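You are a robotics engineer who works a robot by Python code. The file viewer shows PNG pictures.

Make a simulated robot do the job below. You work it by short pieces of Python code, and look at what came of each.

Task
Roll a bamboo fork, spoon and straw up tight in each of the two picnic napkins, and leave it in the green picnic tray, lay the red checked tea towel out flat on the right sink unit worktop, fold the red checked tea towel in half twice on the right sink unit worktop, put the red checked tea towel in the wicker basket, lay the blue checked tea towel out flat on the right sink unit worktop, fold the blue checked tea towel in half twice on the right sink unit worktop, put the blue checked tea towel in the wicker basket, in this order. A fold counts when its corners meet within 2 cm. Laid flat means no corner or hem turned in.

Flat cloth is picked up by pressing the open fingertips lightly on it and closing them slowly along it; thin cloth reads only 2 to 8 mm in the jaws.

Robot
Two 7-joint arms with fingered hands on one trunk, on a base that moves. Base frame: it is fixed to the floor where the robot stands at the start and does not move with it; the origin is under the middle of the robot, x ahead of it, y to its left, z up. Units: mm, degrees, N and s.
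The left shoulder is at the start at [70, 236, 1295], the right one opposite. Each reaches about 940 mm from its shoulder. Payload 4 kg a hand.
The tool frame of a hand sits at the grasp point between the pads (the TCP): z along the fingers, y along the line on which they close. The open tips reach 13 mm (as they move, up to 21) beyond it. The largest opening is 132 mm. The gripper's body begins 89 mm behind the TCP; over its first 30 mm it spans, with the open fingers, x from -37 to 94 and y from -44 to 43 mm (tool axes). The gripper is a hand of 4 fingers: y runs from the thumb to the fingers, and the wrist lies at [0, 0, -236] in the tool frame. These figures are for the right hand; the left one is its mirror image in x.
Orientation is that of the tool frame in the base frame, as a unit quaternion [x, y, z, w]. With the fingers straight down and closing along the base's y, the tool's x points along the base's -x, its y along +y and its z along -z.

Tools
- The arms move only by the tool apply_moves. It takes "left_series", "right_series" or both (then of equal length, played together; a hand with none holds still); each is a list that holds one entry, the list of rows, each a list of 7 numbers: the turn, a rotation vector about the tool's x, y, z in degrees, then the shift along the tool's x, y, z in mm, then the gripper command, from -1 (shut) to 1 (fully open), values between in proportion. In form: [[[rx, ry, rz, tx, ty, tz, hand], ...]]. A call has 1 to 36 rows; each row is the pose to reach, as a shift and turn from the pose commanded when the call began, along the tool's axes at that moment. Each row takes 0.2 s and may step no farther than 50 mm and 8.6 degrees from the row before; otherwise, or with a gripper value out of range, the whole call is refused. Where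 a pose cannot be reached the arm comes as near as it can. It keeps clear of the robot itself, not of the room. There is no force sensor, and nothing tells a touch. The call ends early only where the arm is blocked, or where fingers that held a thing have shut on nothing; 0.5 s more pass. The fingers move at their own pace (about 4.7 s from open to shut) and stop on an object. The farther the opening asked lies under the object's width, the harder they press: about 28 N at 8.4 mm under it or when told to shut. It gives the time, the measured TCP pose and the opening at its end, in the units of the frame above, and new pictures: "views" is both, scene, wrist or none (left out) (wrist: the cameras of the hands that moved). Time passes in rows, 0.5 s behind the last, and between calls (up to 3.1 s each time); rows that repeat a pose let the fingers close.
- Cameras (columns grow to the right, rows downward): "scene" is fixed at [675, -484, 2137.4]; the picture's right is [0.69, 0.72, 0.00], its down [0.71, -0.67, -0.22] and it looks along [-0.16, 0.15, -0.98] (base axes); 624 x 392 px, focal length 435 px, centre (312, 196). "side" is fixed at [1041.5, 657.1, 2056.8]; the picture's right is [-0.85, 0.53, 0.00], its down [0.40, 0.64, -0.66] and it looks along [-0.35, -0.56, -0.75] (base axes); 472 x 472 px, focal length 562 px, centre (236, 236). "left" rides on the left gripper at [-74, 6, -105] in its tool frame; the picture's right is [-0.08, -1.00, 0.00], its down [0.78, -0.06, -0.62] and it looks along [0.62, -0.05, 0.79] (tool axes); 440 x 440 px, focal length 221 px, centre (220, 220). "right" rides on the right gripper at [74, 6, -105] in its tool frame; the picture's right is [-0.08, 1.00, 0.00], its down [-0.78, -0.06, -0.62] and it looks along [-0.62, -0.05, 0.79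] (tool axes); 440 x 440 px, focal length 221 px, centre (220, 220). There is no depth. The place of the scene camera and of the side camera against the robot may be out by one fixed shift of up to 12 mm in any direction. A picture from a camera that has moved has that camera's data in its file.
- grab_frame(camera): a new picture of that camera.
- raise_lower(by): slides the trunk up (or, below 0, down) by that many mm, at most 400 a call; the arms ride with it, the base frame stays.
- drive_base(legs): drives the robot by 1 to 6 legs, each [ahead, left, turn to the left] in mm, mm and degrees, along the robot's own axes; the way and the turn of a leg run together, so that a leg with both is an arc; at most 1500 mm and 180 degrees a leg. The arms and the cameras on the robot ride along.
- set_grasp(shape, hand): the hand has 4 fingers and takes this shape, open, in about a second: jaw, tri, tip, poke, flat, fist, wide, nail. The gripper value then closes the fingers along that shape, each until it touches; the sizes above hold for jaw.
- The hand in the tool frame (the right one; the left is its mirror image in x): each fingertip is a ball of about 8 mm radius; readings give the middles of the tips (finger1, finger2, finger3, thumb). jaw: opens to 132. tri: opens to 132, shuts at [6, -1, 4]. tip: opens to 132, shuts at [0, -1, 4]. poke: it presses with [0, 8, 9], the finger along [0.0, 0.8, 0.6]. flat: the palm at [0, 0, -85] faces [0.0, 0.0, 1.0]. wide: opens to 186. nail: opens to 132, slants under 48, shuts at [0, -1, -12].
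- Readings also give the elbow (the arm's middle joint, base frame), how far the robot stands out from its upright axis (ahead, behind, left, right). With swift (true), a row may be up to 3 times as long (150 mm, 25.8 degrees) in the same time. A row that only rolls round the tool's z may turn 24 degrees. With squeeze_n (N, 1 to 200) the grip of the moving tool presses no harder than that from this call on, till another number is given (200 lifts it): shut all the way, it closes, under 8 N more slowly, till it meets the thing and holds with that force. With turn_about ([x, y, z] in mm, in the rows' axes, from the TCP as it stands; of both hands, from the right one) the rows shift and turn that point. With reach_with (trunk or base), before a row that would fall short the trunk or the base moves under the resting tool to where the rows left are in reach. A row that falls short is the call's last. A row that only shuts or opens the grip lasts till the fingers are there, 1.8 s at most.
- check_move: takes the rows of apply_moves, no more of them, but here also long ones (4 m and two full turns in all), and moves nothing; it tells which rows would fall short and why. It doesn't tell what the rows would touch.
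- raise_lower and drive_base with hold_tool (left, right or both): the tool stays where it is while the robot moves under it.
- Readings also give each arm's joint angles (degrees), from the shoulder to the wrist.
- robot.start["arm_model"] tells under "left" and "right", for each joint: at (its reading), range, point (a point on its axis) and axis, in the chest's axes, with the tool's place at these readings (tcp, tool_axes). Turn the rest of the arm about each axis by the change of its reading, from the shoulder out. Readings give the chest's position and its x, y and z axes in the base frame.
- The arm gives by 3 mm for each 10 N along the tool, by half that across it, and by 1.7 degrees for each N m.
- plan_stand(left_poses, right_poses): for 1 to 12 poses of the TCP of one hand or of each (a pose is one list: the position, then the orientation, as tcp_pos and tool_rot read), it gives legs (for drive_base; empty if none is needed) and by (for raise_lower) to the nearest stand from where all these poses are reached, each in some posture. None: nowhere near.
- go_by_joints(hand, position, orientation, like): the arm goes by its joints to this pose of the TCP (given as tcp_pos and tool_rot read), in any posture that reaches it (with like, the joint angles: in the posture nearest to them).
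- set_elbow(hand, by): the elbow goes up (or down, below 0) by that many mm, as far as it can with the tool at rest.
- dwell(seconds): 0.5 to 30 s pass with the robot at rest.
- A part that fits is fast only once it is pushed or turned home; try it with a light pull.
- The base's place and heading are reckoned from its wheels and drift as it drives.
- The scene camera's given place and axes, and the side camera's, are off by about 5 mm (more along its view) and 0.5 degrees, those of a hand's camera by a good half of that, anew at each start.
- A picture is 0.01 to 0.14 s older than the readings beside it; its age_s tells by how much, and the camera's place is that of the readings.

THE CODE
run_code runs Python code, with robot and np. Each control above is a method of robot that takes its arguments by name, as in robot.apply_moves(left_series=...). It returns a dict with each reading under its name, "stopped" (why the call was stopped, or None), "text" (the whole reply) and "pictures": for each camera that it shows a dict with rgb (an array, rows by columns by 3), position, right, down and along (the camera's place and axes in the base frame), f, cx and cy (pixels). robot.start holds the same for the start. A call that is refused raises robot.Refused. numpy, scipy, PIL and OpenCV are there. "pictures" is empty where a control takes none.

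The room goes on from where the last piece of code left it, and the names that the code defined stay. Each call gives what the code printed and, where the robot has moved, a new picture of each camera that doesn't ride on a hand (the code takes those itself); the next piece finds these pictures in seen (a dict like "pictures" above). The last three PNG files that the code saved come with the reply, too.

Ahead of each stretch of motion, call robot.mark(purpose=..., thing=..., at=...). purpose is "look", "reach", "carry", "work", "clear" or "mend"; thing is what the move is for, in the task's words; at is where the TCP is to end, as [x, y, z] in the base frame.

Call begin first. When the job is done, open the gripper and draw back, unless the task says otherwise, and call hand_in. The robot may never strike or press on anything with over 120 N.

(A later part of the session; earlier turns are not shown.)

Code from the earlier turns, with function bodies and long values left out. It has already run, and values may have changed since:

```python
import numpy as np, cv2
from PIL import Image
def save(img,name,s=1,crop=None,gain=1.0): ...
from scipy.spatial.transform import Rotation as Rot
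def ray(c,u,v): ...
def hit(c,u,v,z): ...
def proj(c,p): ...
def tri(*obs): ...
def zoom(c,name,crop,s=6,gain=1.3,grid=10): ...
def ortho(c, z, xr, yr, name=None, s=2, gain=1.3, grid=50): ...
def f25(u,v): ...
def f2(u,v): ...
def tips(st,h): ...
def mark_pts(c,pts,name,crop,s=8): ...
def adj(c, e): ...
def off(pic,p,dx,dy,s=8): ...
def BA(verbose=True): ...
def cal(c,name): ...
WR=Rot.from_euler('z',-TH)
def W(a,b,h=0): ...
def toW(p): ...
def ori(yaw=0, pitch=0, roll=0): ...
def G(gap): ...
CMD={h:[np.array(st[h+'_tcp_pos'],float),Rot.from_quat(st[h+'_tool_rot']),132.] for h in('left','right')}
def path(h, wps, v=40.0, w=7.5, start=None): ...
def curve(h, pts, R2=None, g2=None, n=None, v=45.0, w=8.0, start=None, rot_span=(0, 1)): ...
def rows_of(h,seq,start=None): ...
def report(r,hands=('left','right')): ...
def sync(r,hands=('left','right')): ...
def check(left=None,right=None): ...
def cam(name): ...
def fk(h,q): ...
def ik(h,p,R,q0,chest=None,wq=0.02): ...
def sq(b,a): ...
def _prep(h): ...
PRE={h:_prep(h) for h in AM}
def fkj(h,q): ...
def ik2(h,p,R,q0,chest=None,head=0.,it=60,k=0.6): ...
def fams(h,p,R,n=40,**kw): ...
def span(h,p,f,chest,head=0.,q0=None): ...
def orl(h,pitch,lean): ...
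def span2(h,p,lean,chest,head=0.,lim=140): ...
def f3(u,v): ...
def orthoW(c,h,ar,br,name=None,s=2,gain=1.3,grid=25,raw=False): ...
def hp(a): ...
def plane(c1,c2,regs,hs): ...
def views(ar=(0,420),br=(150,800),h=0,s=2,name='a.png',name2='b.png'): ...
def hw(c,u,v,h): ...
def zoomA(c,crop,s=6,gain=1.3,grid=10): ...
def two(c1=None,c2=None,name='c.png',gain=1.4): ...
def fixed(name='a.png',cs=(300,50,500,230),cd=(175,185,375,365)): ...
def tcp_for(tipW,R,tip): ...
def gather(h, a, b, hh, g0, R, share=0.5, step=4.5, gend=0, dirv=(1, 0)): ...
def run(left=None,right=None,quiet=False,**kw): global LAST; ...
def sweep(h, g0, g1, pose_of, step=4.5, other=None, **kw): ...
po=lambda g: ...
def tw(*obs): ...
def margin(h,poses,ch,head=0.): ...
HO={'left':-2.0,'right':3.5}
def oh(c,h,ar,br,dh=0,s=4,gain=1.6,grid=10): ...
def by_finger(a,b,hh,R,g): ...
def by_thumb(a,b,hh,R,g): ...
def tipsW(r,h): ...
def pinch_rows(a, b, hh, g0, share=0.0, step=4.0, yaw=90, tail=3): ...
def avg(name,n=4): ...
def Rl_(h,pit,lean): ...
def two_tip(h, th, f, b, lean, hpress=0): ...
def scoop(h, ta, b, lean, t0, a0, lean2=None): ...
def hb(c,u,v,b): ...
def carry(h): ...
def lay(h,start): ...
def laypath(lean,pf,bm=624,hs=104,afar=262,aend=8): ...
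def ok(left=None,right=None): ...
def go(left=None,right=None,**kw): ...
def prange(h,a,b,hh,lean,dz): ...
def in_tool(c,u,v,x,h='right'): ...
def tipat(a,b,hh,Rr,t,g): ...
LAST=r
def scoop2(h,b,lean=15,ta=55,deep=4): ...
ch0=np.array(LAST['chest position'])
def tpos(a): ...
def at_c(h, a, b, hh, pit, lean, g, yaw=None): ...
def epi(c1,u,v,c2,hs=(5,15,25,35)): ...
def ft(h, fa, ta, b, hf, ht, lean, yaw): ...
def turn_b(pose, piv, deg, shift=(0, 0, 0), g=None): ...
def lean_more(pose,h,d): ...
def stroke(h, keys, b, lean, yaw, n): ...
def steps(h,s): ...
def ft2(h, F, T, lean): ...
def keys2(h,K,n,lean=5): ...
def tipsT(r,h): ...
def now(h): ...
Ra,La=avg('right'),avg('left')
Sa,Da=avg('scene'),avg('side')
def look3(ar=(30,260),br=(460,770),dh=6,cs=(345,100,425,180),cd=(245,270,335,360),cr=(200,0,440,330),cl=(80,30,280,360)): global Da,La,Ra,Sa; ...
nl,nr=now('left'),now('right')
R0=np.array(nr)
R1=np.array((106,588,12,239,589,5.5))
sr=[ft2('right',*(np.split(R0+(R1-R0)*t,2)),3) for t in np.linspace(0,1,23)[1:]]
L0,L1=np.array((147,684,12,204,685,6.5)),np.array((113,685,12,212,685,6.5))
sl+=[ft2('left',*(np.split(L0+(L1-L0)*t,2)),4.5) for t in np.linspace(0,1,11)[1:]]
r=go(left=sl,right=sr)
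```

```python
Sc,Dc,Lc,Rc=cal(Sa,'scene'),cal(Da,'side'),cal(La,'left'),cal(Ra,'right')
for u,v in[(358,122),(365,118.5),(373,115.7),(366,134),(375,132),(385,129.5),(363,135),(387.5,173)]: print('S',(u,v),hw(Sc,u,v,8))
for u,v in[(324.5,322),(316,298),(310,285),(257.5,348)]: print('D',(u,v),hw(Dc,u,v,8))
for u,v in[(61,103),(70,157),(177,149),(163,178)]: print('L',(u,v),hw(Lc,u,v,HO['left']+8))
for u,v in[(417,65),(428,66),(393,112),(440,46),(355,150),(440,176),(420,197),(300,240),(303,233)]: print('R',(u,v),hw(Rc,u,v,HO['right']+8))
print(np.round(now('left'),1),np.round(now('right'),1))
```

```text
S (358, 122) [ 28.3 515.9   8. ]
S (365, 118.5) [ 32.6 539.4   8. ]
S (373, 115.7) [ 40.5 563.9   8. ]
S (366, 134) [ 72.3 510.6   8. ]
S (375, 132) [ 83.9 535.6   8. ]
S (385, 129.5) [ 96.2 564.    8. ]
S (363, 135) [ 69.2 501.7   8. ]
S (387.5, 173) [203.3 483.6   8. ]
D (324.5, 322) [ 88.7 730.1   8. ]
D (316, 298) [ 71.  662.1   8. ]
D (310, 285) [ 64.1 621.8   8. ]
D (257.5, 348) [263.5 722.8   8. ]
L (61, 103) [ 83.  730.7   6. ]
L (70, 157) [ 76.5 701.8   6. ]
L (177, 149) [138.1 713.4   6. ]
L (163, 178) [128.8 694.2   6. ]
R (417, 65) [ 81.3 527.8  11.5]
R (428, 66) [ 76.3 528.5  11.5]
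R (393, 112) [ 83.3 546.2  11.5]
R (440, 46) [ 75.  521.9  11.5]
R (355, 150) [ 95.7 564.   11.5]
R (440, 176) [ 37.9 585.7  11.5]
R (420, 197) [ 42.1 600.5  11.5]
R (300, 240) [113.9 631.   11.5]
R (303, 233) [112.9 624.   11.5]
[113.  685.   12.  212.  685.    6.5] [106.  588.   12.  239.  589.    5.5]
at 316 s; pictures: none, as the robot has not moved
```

```python
nl,nr=now('left'),now('right')
kr=[nr,(105,588,31,229,586,22),(70,585,42,165,574,34),(28,582,30,93,566,30),(18,582,13,84,566,15.5),(24,580,9.5,102,561,11.5)]
kl=[nl,(114,685,32,205,683,22),(92,683,44,168,675,36),(62,680,34,126,665,32),(54,679,18,118,664,20),(55,679,9.5,117,664,11)]
sl=keys2('left',kl,20,(4.5,4)); sr=keys2('right',kr,20,(3,4))
print(steps('left',sl)); print(steps('right',sr))
robot.mark(purpose='reach',thing='brown picnic napkin',at=[float(x) for x in W(75,620,12)])
r=go(left=sl,right=sr)
if r:
    print(tipsT(r,'left'),tipsT(r,'right'))
    look3(ar=(0,230),cr=(100,0,380,330),cl=(100,30,340,360),cs=(345,90,425,180),cd=(250,260,345,360))
```

```text
[(5, 1.1, 80), (5, 1.0, 78), (4, 0.8, 76), (4, 0.7, 74), (6, 0.8, 70), (9, 1.1, 66), (10, 1.4, 62), (9, 1.5, 59), (10, 1.9, 55), (11, 2.5, 52), (10, 2.5, 49), (7, 1.8, 48), (4, 1.3, 48), (5, 1.1, 48), (4, 0.8, 48), (3, 0.4, 48), (3, 0.2, 47), (2, 0.1, 47), (2, 0.2, 46), (2, 0.5, 46)]
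[(5, 0.5, 115), (5, 0.5, 113), (5, 0.5, 110), (4, 0.6, 106), (8, 0.9, 101), (13, 1.4, 94), (16, 1.7, 86), (15, 1.7, 78), (16, 1.8, 69), (18, 2.4, 60), (16, 2.7, 52), (9, 2.1, 49), (5, 1.3, 49), (6, 0.7, 49), (5, 0.2, 50), (3, 0.1, 50), (2, 0.1, 51), (3, 0.2, 54), (4, 0.2, 58), (5, 0.1, 62)]
left W [ 84.6 672.2  13.9] err [-0.5  0.1  1.2] rot err [-0.2 -0.2 -0.1] gap 46.2 jaw
   tips [[-23.2, 30.3, 5.4], [-0.1, 31.1, 4.9], [23.4, 31.1, 4.8], [-0.1, -33.2, 3.4]] tip h [ 6.8  8.9 10.5 10.6]
   q [106.1, 24.3, -122.3, 107.9, -58.0, 7.9, -27.9] elbow [389.0, 354.0, 1369.0]
right W [ 62.1 571.4  18.6] err [0.2 0.9 0.1] rot err [0.3 0.1 0.1] gap 62.3 jaw
   tips [[22.6, 38.4, 5.9], [-0.7, 38.9, 5.6], [-22.6, 39.7, 5.0], [-0.5, -41.3, 3.6]] tip h [10.5 12.4 14.5 15.7]
   q [101.9, 11.4, -113.7, 107.7, -63.2, 2.2, 24.6] elbow [410.9, -276.0, 1353.9]
t 320.3 chest [4.7, 0.6, 1294.5] stopped None
[[ 60.5 701.4   8.8]
 [ 54.3 679.2  10.9]
 [ 48.8 656.4  12.5]
 [116.8 664.2  12.6]] [[ 19.6 559.1   7. ]
 [ 24.7 581.7   8.9]
 [ 29.1 603.1  11. ]
 [102.4 562.2  12.2]]
at 321 s; pictures: scene, side, c.png, b.png, a.png
```

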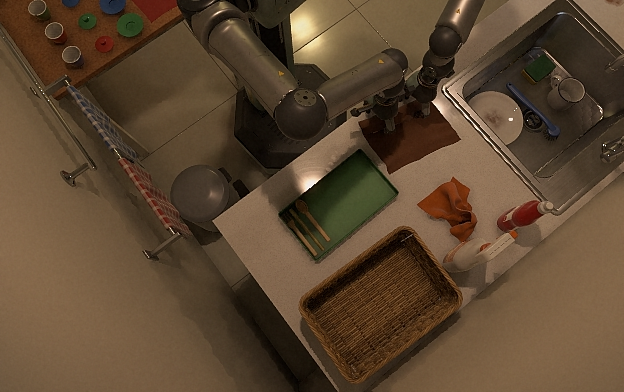

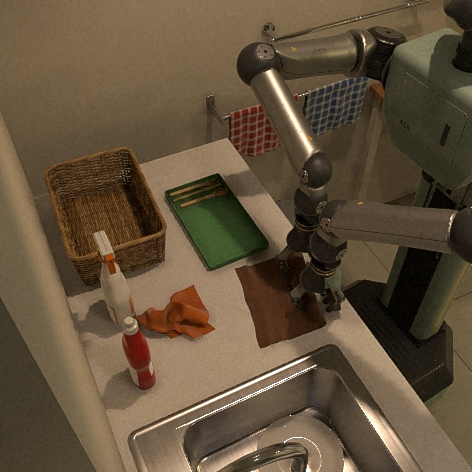

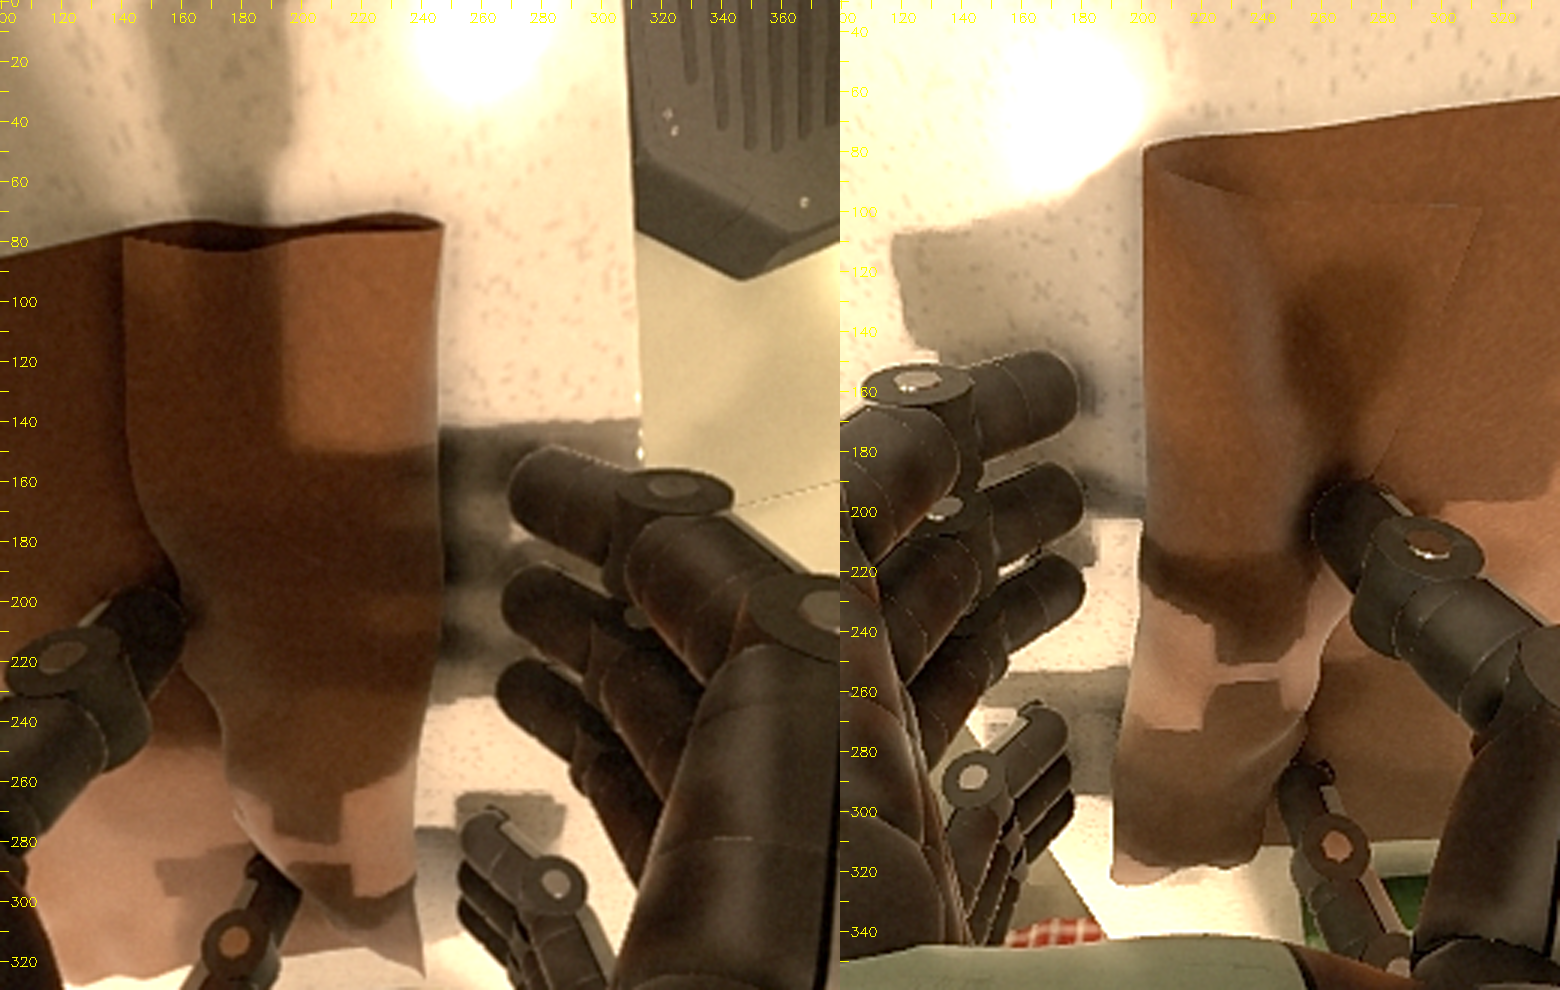

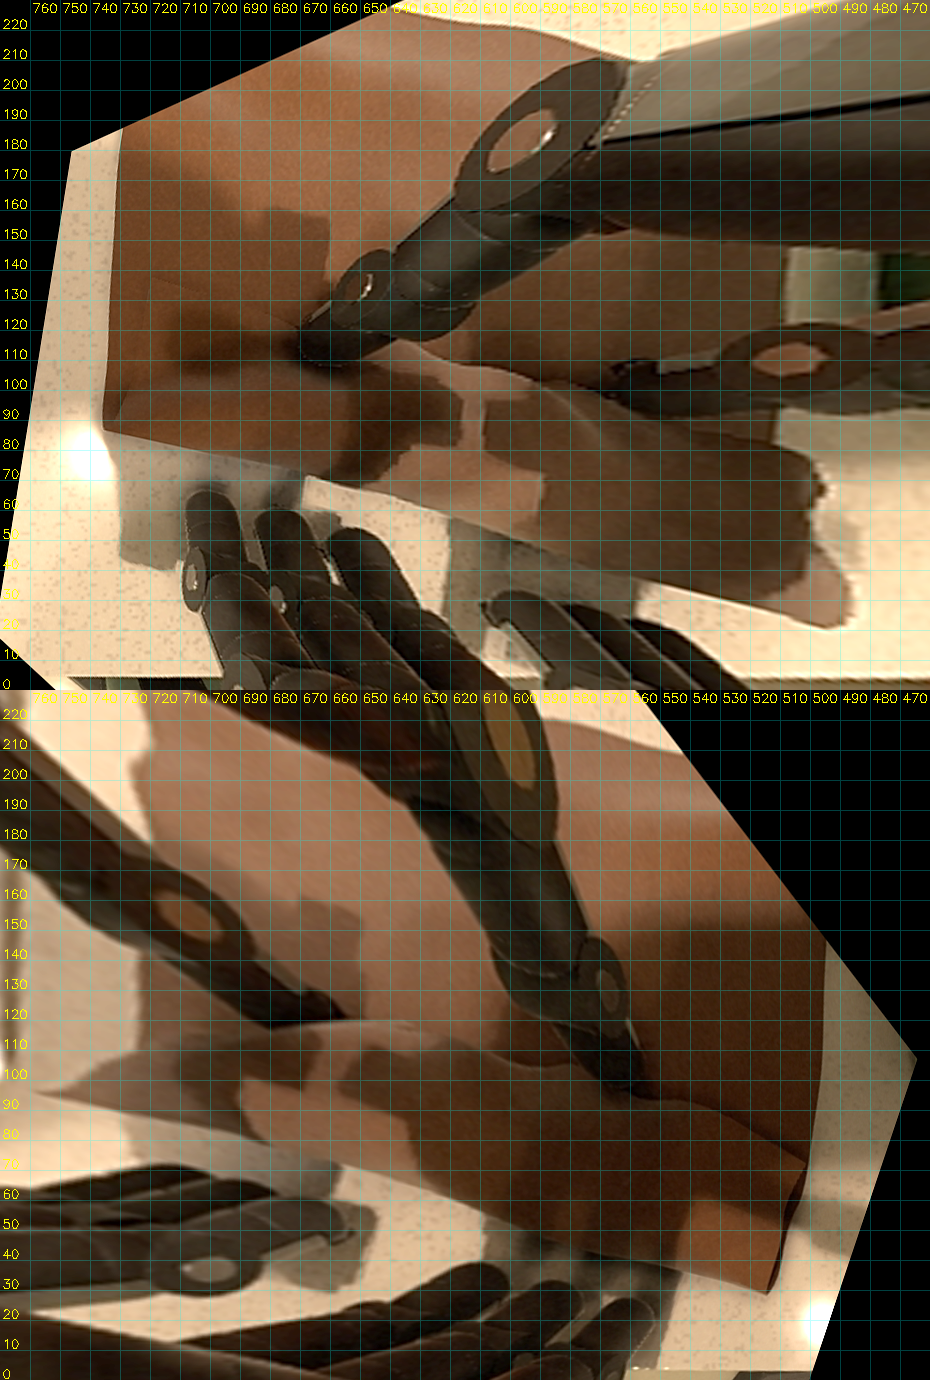

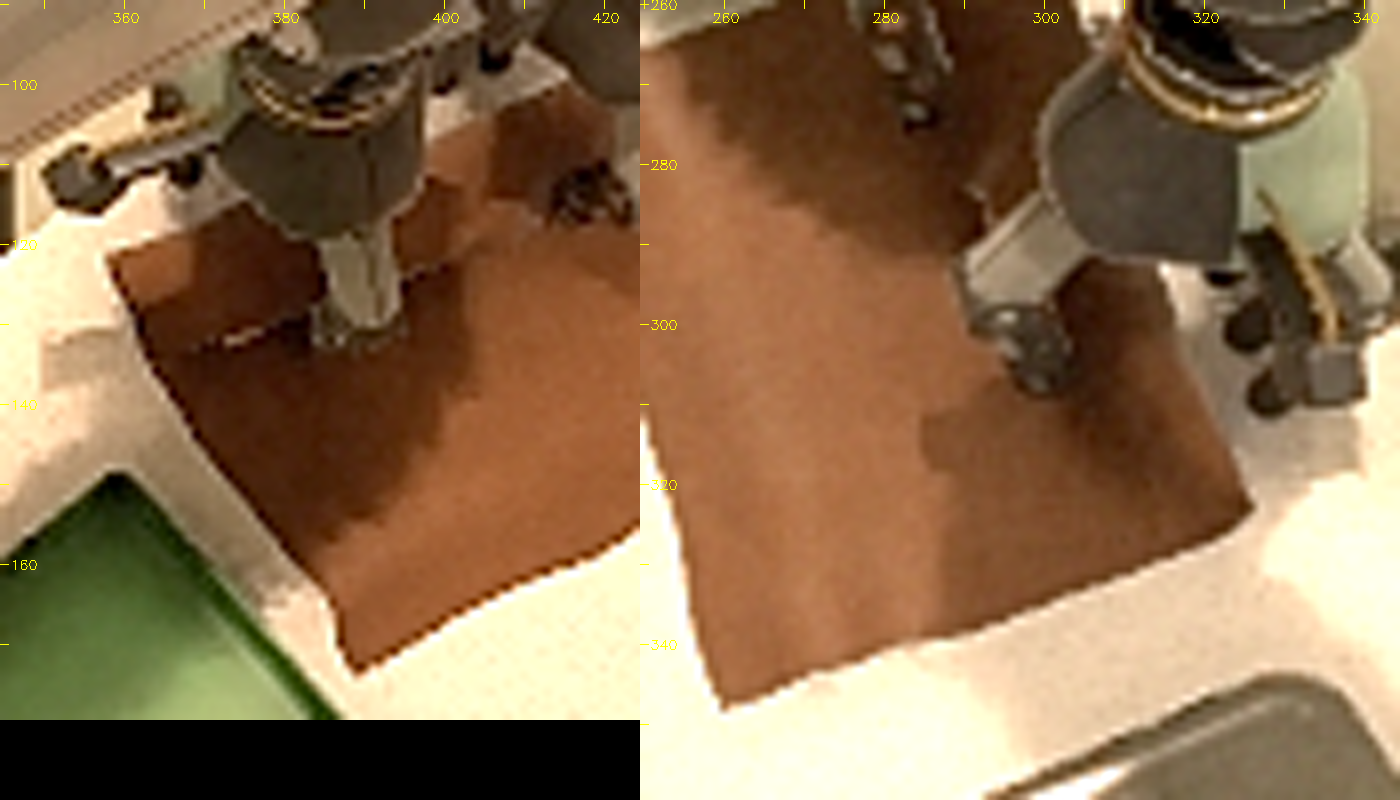

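```python
nl,nr=now('left'),now('right')
sl=keys2('left',[nl,(66,676.3,10.3,116,664.2,10),(77,673.5,10.3,114,664.7,10)],8,(4,3.5))
sr=keys2('right',[nr,(42,575.7,11,100,561.5,10.3),(60,571.3,11,98,562,10.3)],8,(4,3))
sl+=[(sl[-1][0],sl[-1][1],13.)]*2; sr+=[(sr[-1][0],sr[-1][1],13.)]*2
print(steps('left',sl)); print(steps('right',sr))
robot.mark(purpose='work',thing='brown picnic napkin',at=[float(x) for x in W(88,620,14)])
r=go(left=sl,right=sr,squeeze_n=8)
if r:
    print(tipsT(r,'left'),tipsT(r,'right'))
    look3(ar=(0,230),cr=(100,0,380,330),cl=(100,30,340,360),cs=(345,90,425,180),cd=(250,260,345,360))
```

```text
[(1, 0.6, 43), (1, 0.6, 40), (1, 0.5, 37), (1, 0.3, 33), (1, 0.1, 30), (1, 0.1, 27), (1, 0.2, 23), (1, 0.2, 20), (0, 0.0, 13), (0, 0.0, 13)]
[(2, 0.7, 57), (2, 0.7, 52), (2, 0.6, 47), (2, 0.4, 42), (2, 0.2, 37), (2, 0.2, 31), (2, 0.3, 26), (2, 0.3, 21), (0, 0.0, 13), (0, 0.0, 13)]
left W [ 94.6 669.8  13.6] err [-0.2  0.3  0.9] rot err [0.3 0.1 0.1] gap 19.4 jaw
   tips [[-22.9, 14.7, 4.6], [-0.3, 18.2, 5.6], [23.5, 16.9, 4.9], [-0.3, -15.4, 3.0]] tip h [ 8.   8.5 10.7 10.1]
   q [105.7, 22.1, -122.3, 103.8, -59.1, 11.0, -29.2] elbow [394.2, 342.0, 1368.0]
right W [ 78.2 567.3  18.8] err [-0.   0.7  0.1] rot err [-0.  -0.2  0.1] gap 19.6 jaw
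   tips [[22.4, 14.7, 4.4], [0.6, 16.0, 4.5], [-22.9, 16.7, 5.5], [-0.2, -16.1, 1.6]] tip h [13.8 15.  15.3 16.5]
   q [101.5, 12.4, -113.9, 102.7, -62.9, 7.4, 19.4] elbow [411.1, -281.9, 1350.9]
t 323.7 chest [4.9, 0.5, 1294.5] stopped None
[[ 85.4 695.3  10. ]
 [ 76.7 674.1  10.5]
 [ 72.5 650.7  12.7]
 [109.5 666.4  12.1]] [[ 58.4 549.4  10.3]
 [ 62.4 570.8  11.5]
 [ 67.3 593.8  11.8]
 [ 93.8 563.7  13. ]]
at 326 s; pictures: scene, side, c.png, b.png, a.png
```

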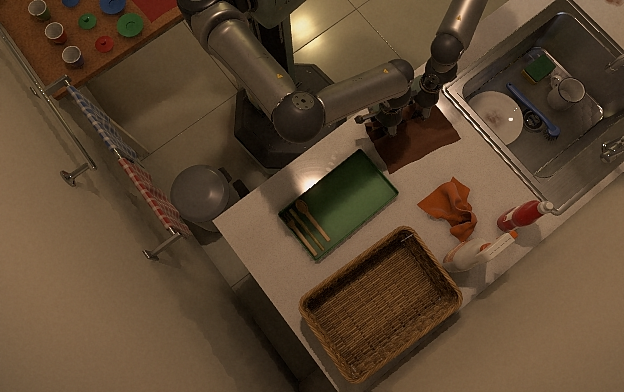

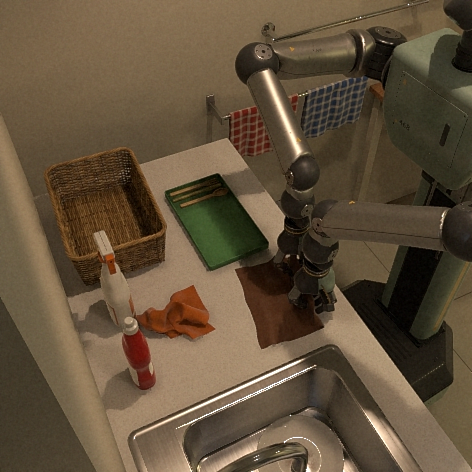

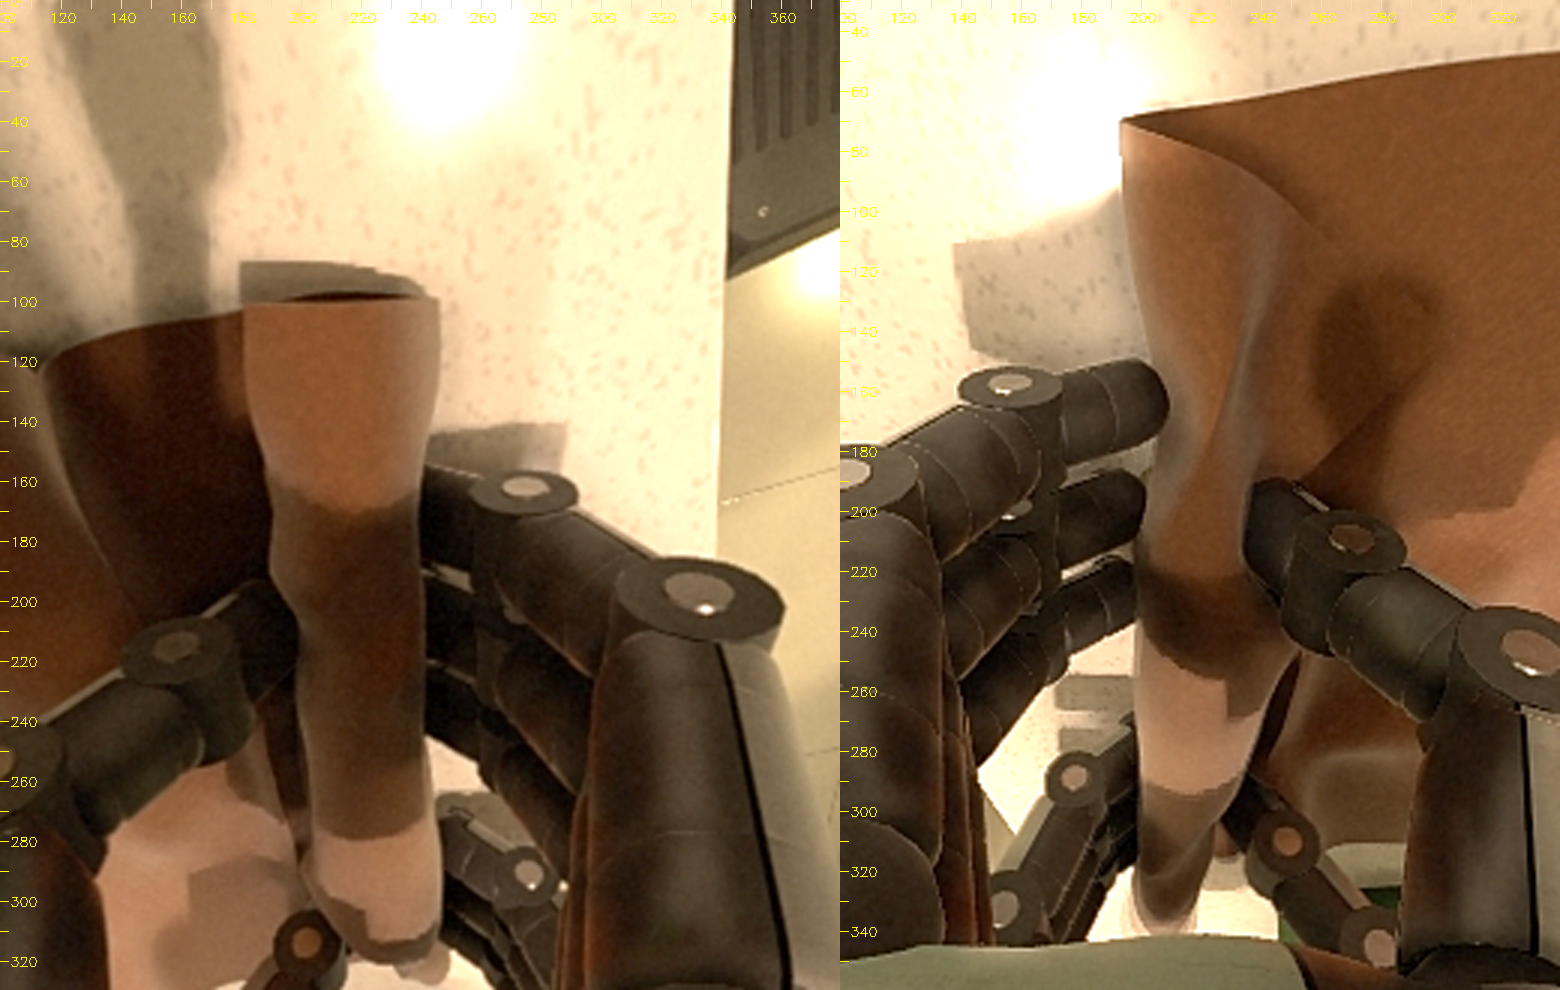

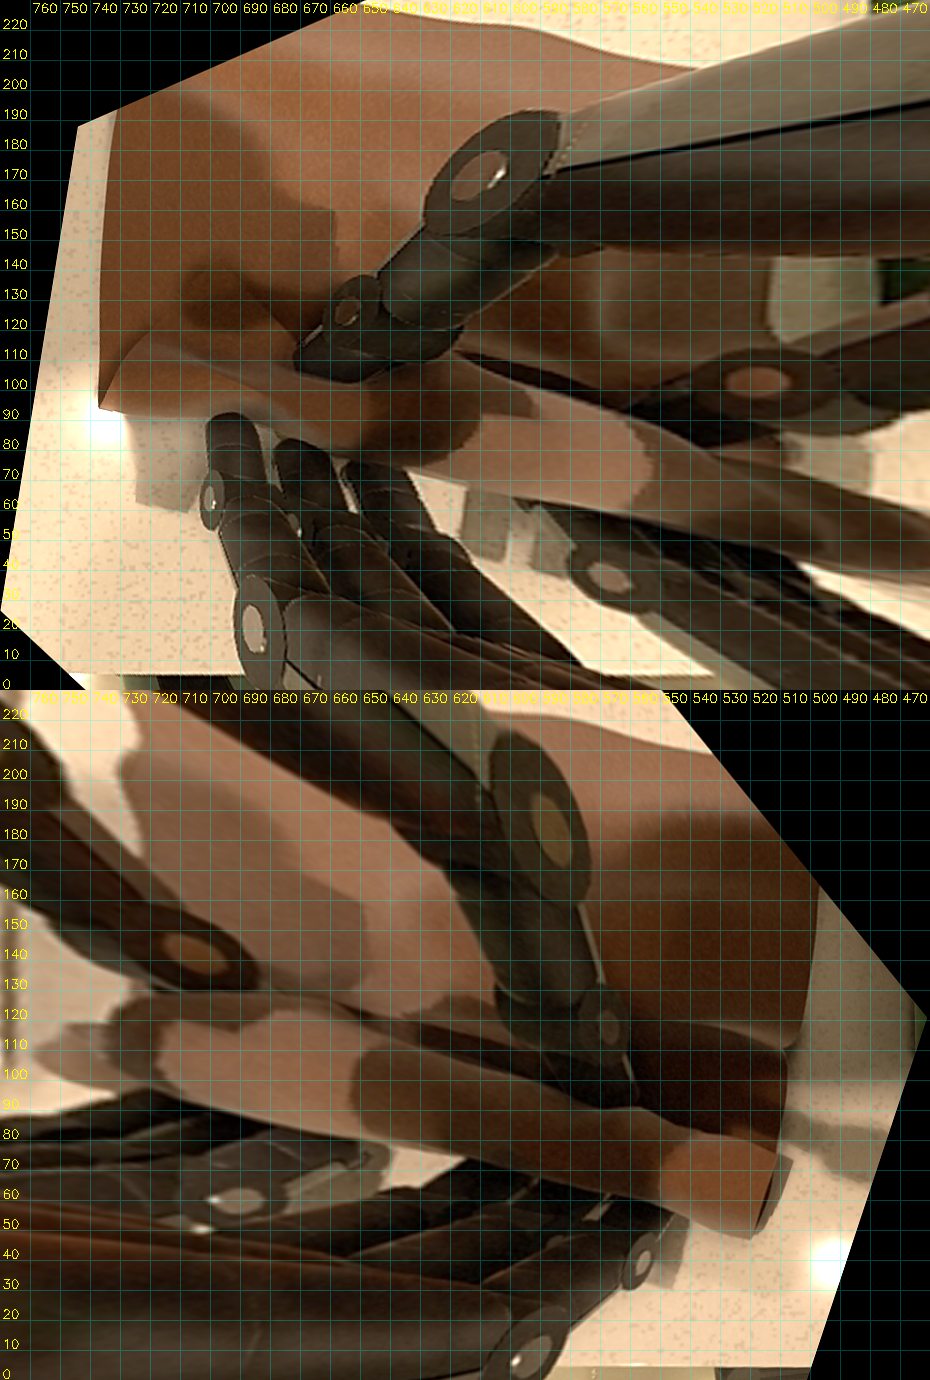

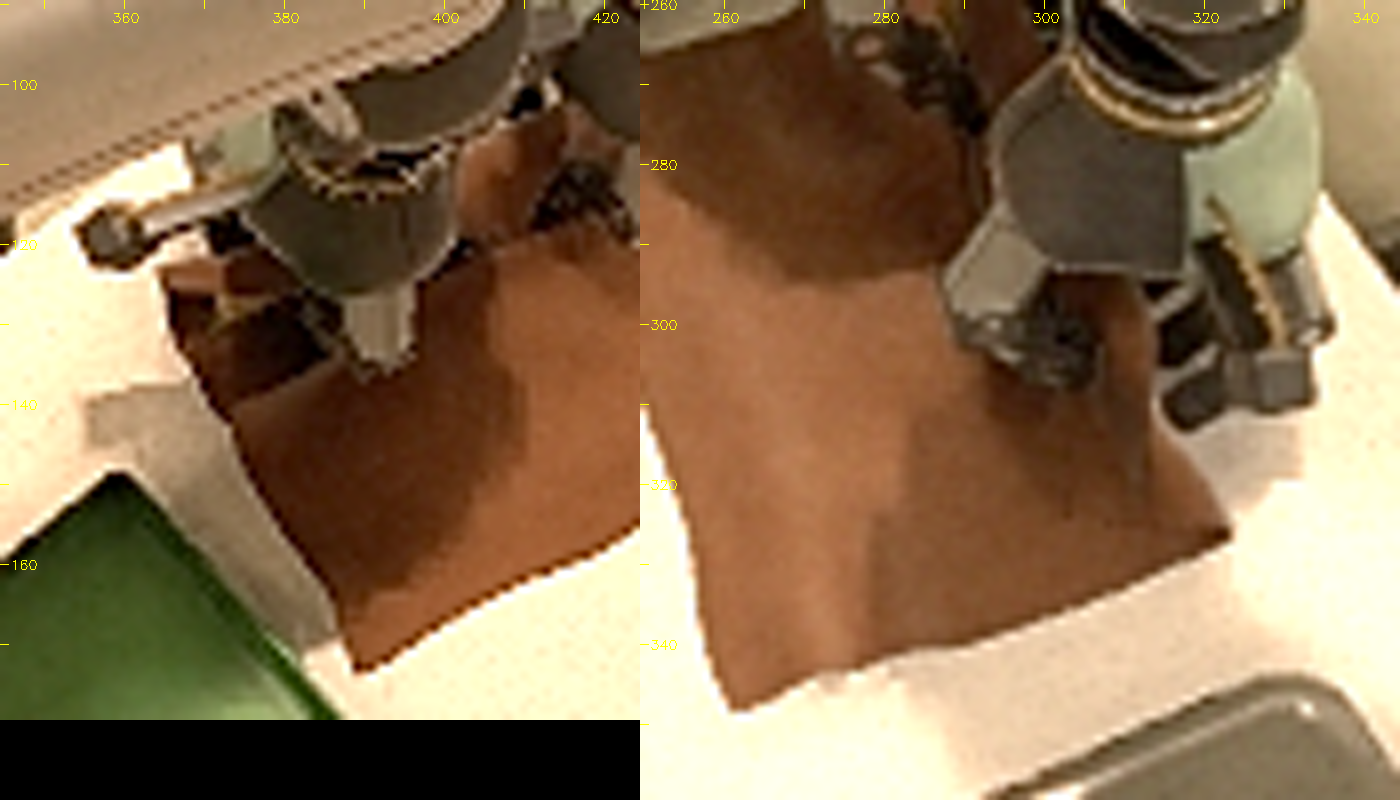

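```python
Image.fromarray(np.hstack([zoomA(Sa,(355,110,400,155),16,2.8),zoomA(Da,(275,255,320,300),16,2.8)])).save('a.png')
Image.fromarray(np.hstack([zoomA(Ra,(110,80,260,330),5,3.2,10),zoomA(La,(180,170,300,350),7,3.2,10)[:1250]])).save('c.png')
Sc,Dc,Lc,Rc=cal(Sa,'scene'),cal(Da,'side'),cal(La,'left'),cal(Ra,'right')
print(tw((Rc,180,100),(Sc,371.5,126)),tw((Rc,246,99),(Sc,365,123.5)),tw((Rc,114,122),(Sc,373,141)))
```

```text
(array([ 71., 512.,  59.]), [10.5, 10.5]) (array([ 50., 517.,  36.]), [3.6, 3.6]) (array([104., 508.,  20.]), [1.0, 1.0])
at 326 s; pictures: a.png, c.png
```

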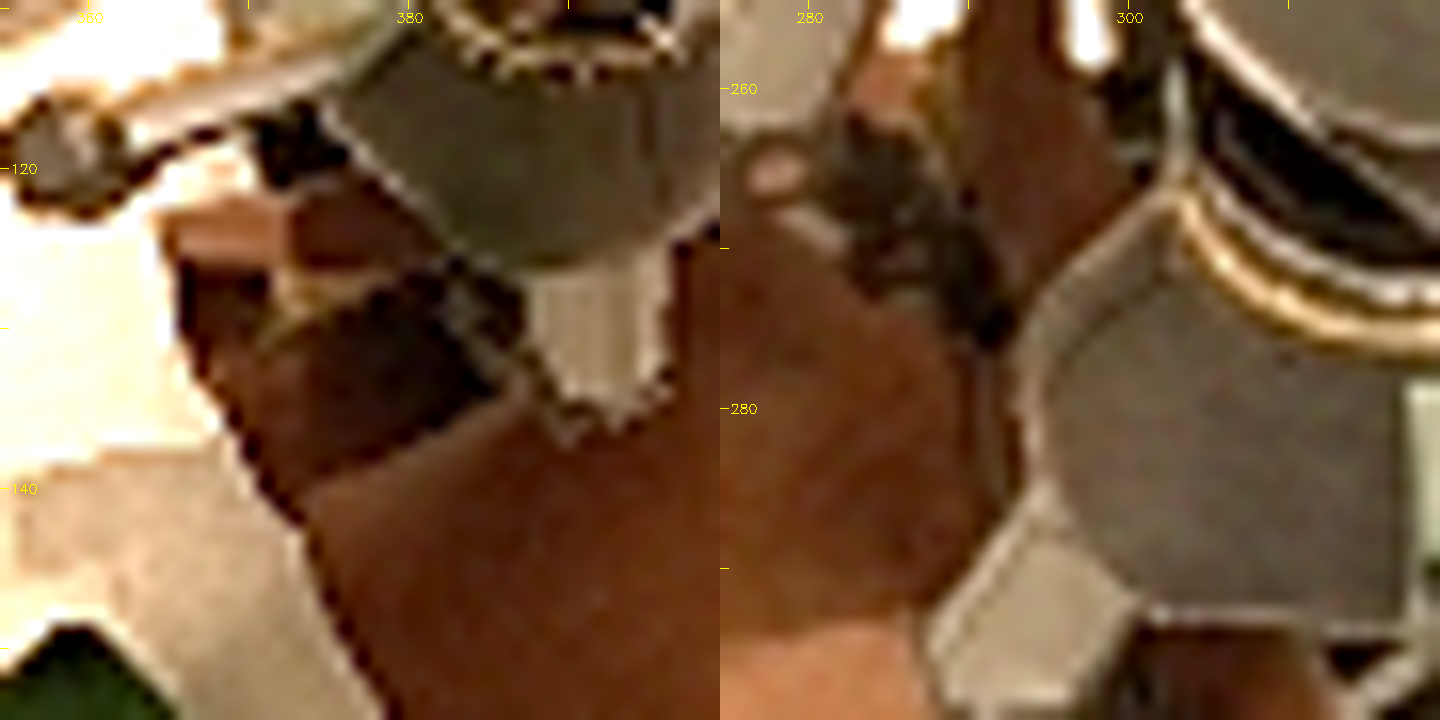

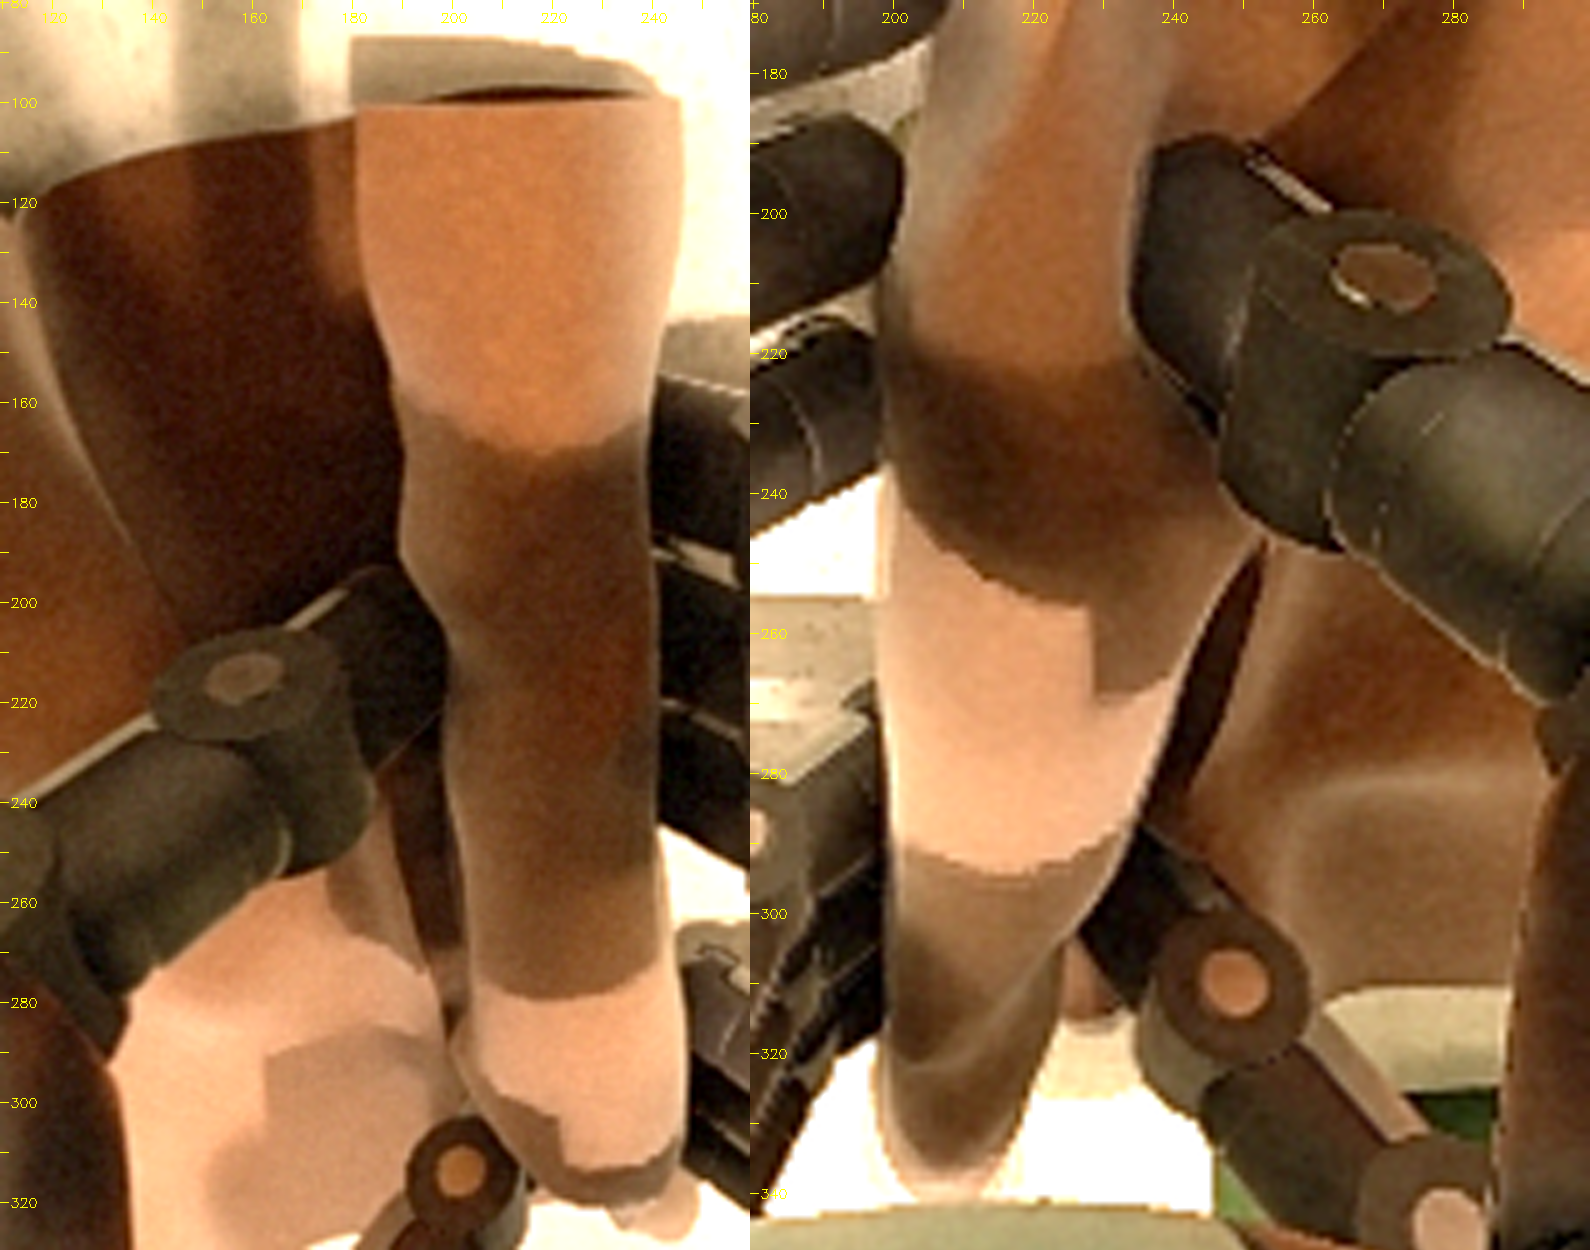

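```python
def axpose(h,C,yaw,pit,lean,g):
    # pinch centre at C (a,b,true h); roll axis turned by yaw about the vertical
    Rr=Rot.from_euler('z',yaw,degrees=True)*WR*Rot.from_euler('y',pit,degrees=True)*WR.inv()*ori(90,0,lean if h=='left' else -lean)
    return (W(C[0],C[1],C[2]+HO[h])-Rr.apply([0,-1,4.5]),Rr,float(g))
def prange2(h,C,yaw,lean,dz=0,dx=0):
    res=[]
    for sg in(-1,1):
        q=np.array(LAST[h+'_joint angles'],float); best=None
        for pt in range(0,150,5):
            p,Rr,_=axpose(h,C,yaw,sg*pt,lean,20)
            q,e,pp,m=ik2(h,p,Rr,q,ch0+[dx,0,dz])
            if e>1 or m<1: break
            best=sg*pt
        res.append(best)
    return res
for yaw in(-14,0):
  for a in(50,80,110,140):
    for H in(55,90):
        print(yaw,a,H,prange2('left',(a,668,H),yaw,4),prange2('right',(a+100*np.sin(np.radians(yaw)),566,H),yaw,4))
print(PRE['left'][7])
```

```text
-14 50 55 [-45, 40] [-35, 90]
-14 50 90 [-35, 40] [-40, 95]
-14 80 55 [-145, 35] [-40, 85]
-14 80 90 [-50, 35] [-40, 85]
-14 110 55 [-145, 30] [-45, 75]
-14 110 90 [-145, 30] [-45, 80]
-14 140 55 [-145, 25] [-45, 70]
-14 140 90 [-145, 25] [-50, 70]
0 50 55 [-50, 40] [-45, 50]
0 50 90 [-35, 40] [-45, 55]
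0 80 55 [-50, 35] [-45, 45]
0 80 90 [-55, 35] [-50, 45]
0 110 55 [-80, 30] [-50, 40]
0 110 90 [-55, 30] [-55, 40]
0 140 55 [-85, 25] [-55, 35]
0 140 90 [-85, 25] [-55, 35]
[[ -66.  170.]
 [ -23.  147.]
 [-147.  147.]
 [   2.  144.]
 [ -84.   84.]
 [-115.  115.]
 [-172.  172.]]
at 326 s; pictures: none, as the robot has not moved
```

```python
def blend(p0,p1,n,ease=True):
    out=[]; dr=(p0[1].inv()*p1[1]).as_rotvec()
    for i in range(1,n+1):
        t=i/n; e=0.6*t+0.4*(3*t*t-2*t**3) if ease else t
        out.append((p0[0]+(p1[0]-p0[0])*e,p0[1]*Rot.from_rotvec(dr*e),p1[2]))
    return out
YAW=-11; CL=np.array([96,669.5,45.]); CR=np.array([76,567.5,45.])
sl=blend(CMD['left'],axpose('left',CL,YAW,28,4,13),7); sr=blend(CMD['right'],axpose('right',CR,YAW,28,4,13),7)
print(steps('left',sl))
r=go(left=sl,right=sr)
if r:
    print(tipsT(r,'left'),tipsT(r,'right'))
    R,L=two(); S,D=fixed(cs=(330,60,480,210), cd=(220,220,370,370))
```

```text
[(4, 2.8, 13), (5, 3.7, 13), (6, 4.3, 13), (6, 4.5, 13), (6, 4.3, 13), (5, 3.7, 13), (4, 2.8, 13)]
left W [ 97.9 669.1  46.7] err [ 0.6 -0.5 -0.7] rot err [-0.   0.1 -0.1] gap 14.3 jaw
   tips [[-23.6, 13.2, 5.0], [-0.3, 14.1, 5.2], [23.1, 15.3, 4.4], [-0.5, -14.2, 3.0]] tip h [47.  48.7 51.5 37.4]
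   q [105.8, 2.9, -132.5, 72.5, -72.6, 50.9, -45.5] elbow [411.2, 229.9, 1368.1]
right W [ 77.4 567.   53. ] err [0.2 0.  0.1] rot err [-0.   0.1 -0. ] gap 11.2 jaw
   tips [[22.8, 12.0, 4.7], [0.7, 12.6, 5.4], [-22.9, 13.0, 5.9], [0.0, -15.8, 4.0]] tip h [53.1 54.1 55.3 42. ]
   q [99.5, 12.7, -113.2, 83.8, -66.1, 39.3, 0.5] elbow [412.0, -283.9, 1337.8]
t 327.8 chest [6.1, -0.3, 1293.4] stopped None
[[ 87.7 694.6  49. ]
 [ 83.2 671.8  50.7]
 [ 78.9 648.9  53.5]
 [108.8 667.2  39.4]] [[ 59.8 547.6  49.6]
 [ 63.9 569.3  50.6]
 [ 68.5 592.4  51.8]
 [ 89.3 565.   38.5]]
at 328 s; pictures: scene, side, c.png, a.png
```

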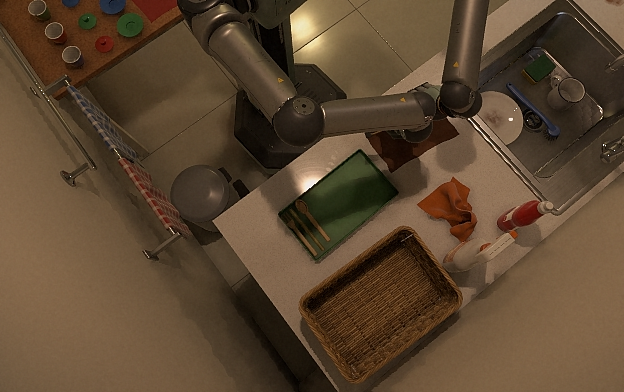

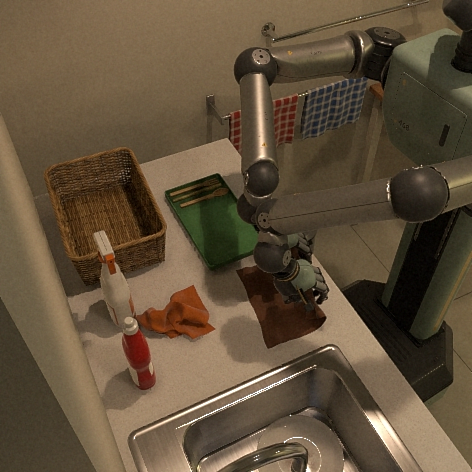

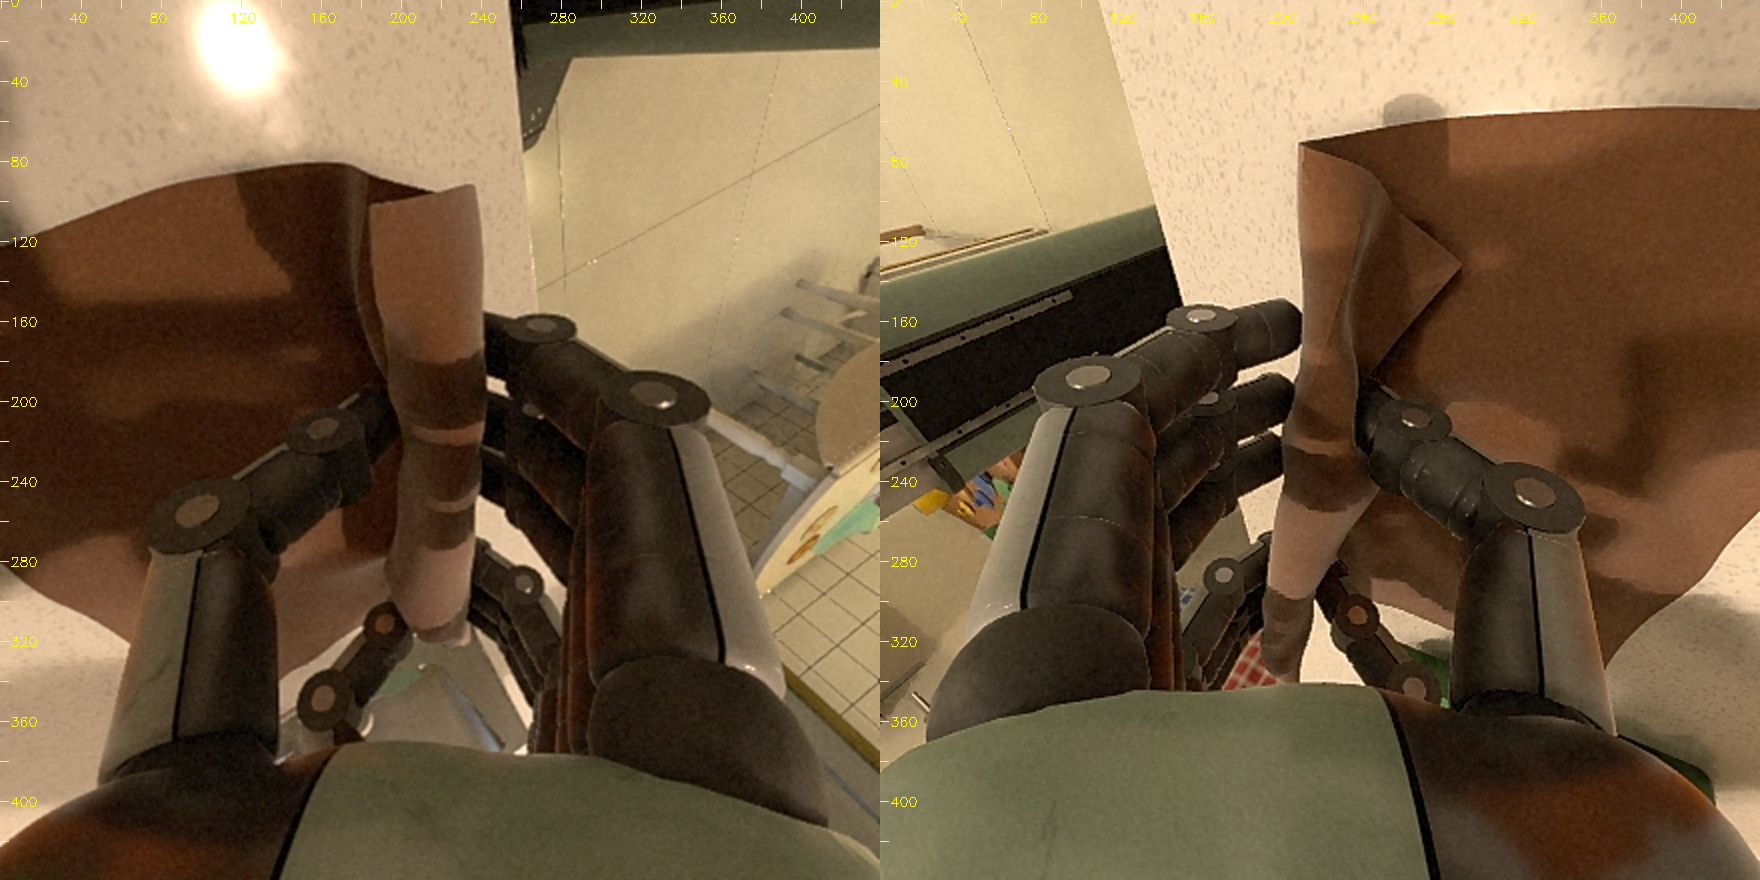

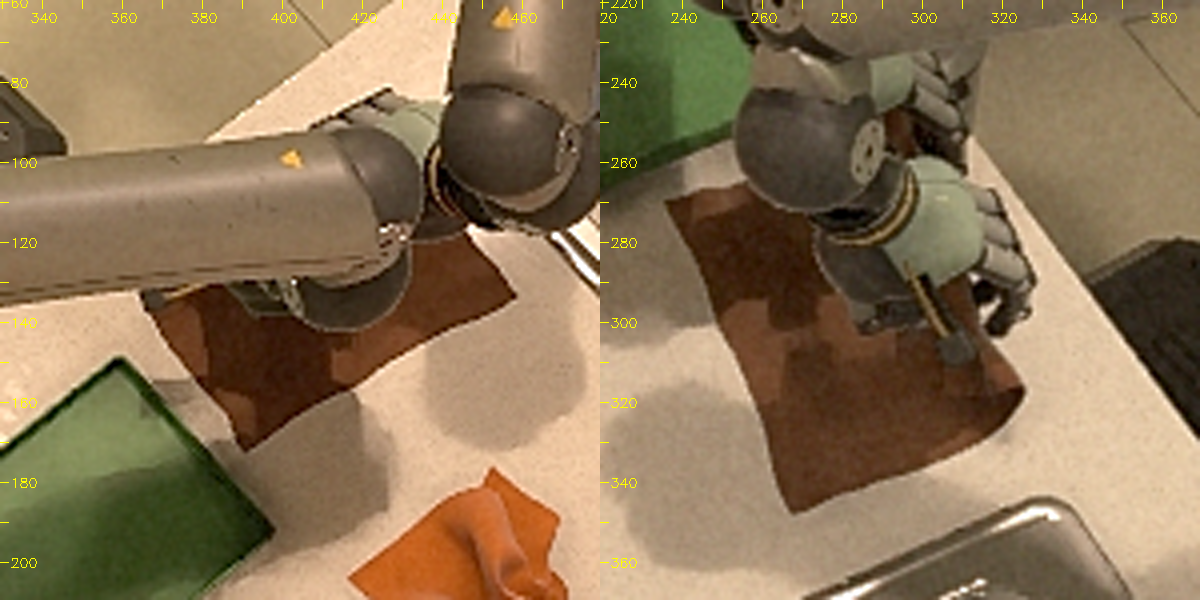

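```python
Ra,La,Sa,Da=avg('right'),avg('left'),avg('scene'),avg('side')
Image.fromarray(np.hstack([zoomA(Ra,(130,70,260,330),5,3.2,10),zoomA(La,(180,60,320,320),5,3.0,10)])).save('c.png')
Image.fromarray(np.hstack([zoomA(Sa,(355,110,405,160),14,2.8),zoomA(Da,(285,285,335,335),14,2.8)])).save('a.png')
print(LAST['text'])
```

```text
time: 327.8
left_tcp_pos: [495.4, 95.9, 956.7]
left_tool_rot: [-0.586, 0.773, 0.174, -0.172]
left_finger_gap: 14.3
left_shape: jaw
left_fingertips: [[-23.6, 13.2, 5.0], [-0.3, 14.1, 5.2], [23.1, 15.3, 4.4], [-0.5, -14.2, 3.0]]
left_joint angles: [105.8, 2.9, -132.5, 72.5, -72.6, 50.9, -45.5]
left_elbow: [411.2, 229.9, 1368.1]
right_tcp_pos: [464.8, -3.6, 963.0]
right_tool_rot: [-0.572, 0.783, 0.214, -0.118]
right_finger_gap: 11.2
right_shape: jaw
right_fingertips: [[22.8, 12.0, 4.7], [0.7, 12.6, 5.4], [-22.9, 13.0, 5.9], [0.0, -15.8, 4.0]]
right_joint angles: [99.5, 12.7, -113.2, 83.8, -66.1, 39.3, 0.5]
right_elbow: [412.0, -283.9, 1337.8]
left joints allow a turn about the tool's z of: [140.0, -220.0]
right joints allow a turn about the tool's z of: [120.0, -200.0]
trunk travel left (down, up): [-774.0, 166.0]
robot x, y, heading: [-0.4, -1.2, -0.2]
stands out: [670.0, 290.0, 310.0, 360.0]
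chest position: [6.1, -0.3, 1293.4]
chest axes: [[1.0, 0.0, -0.0045], [0.0, 1.0, 0.0001], [0.0045, -0.0001, 1.0]]
at 328 s; pictures: c.png, a.png
```

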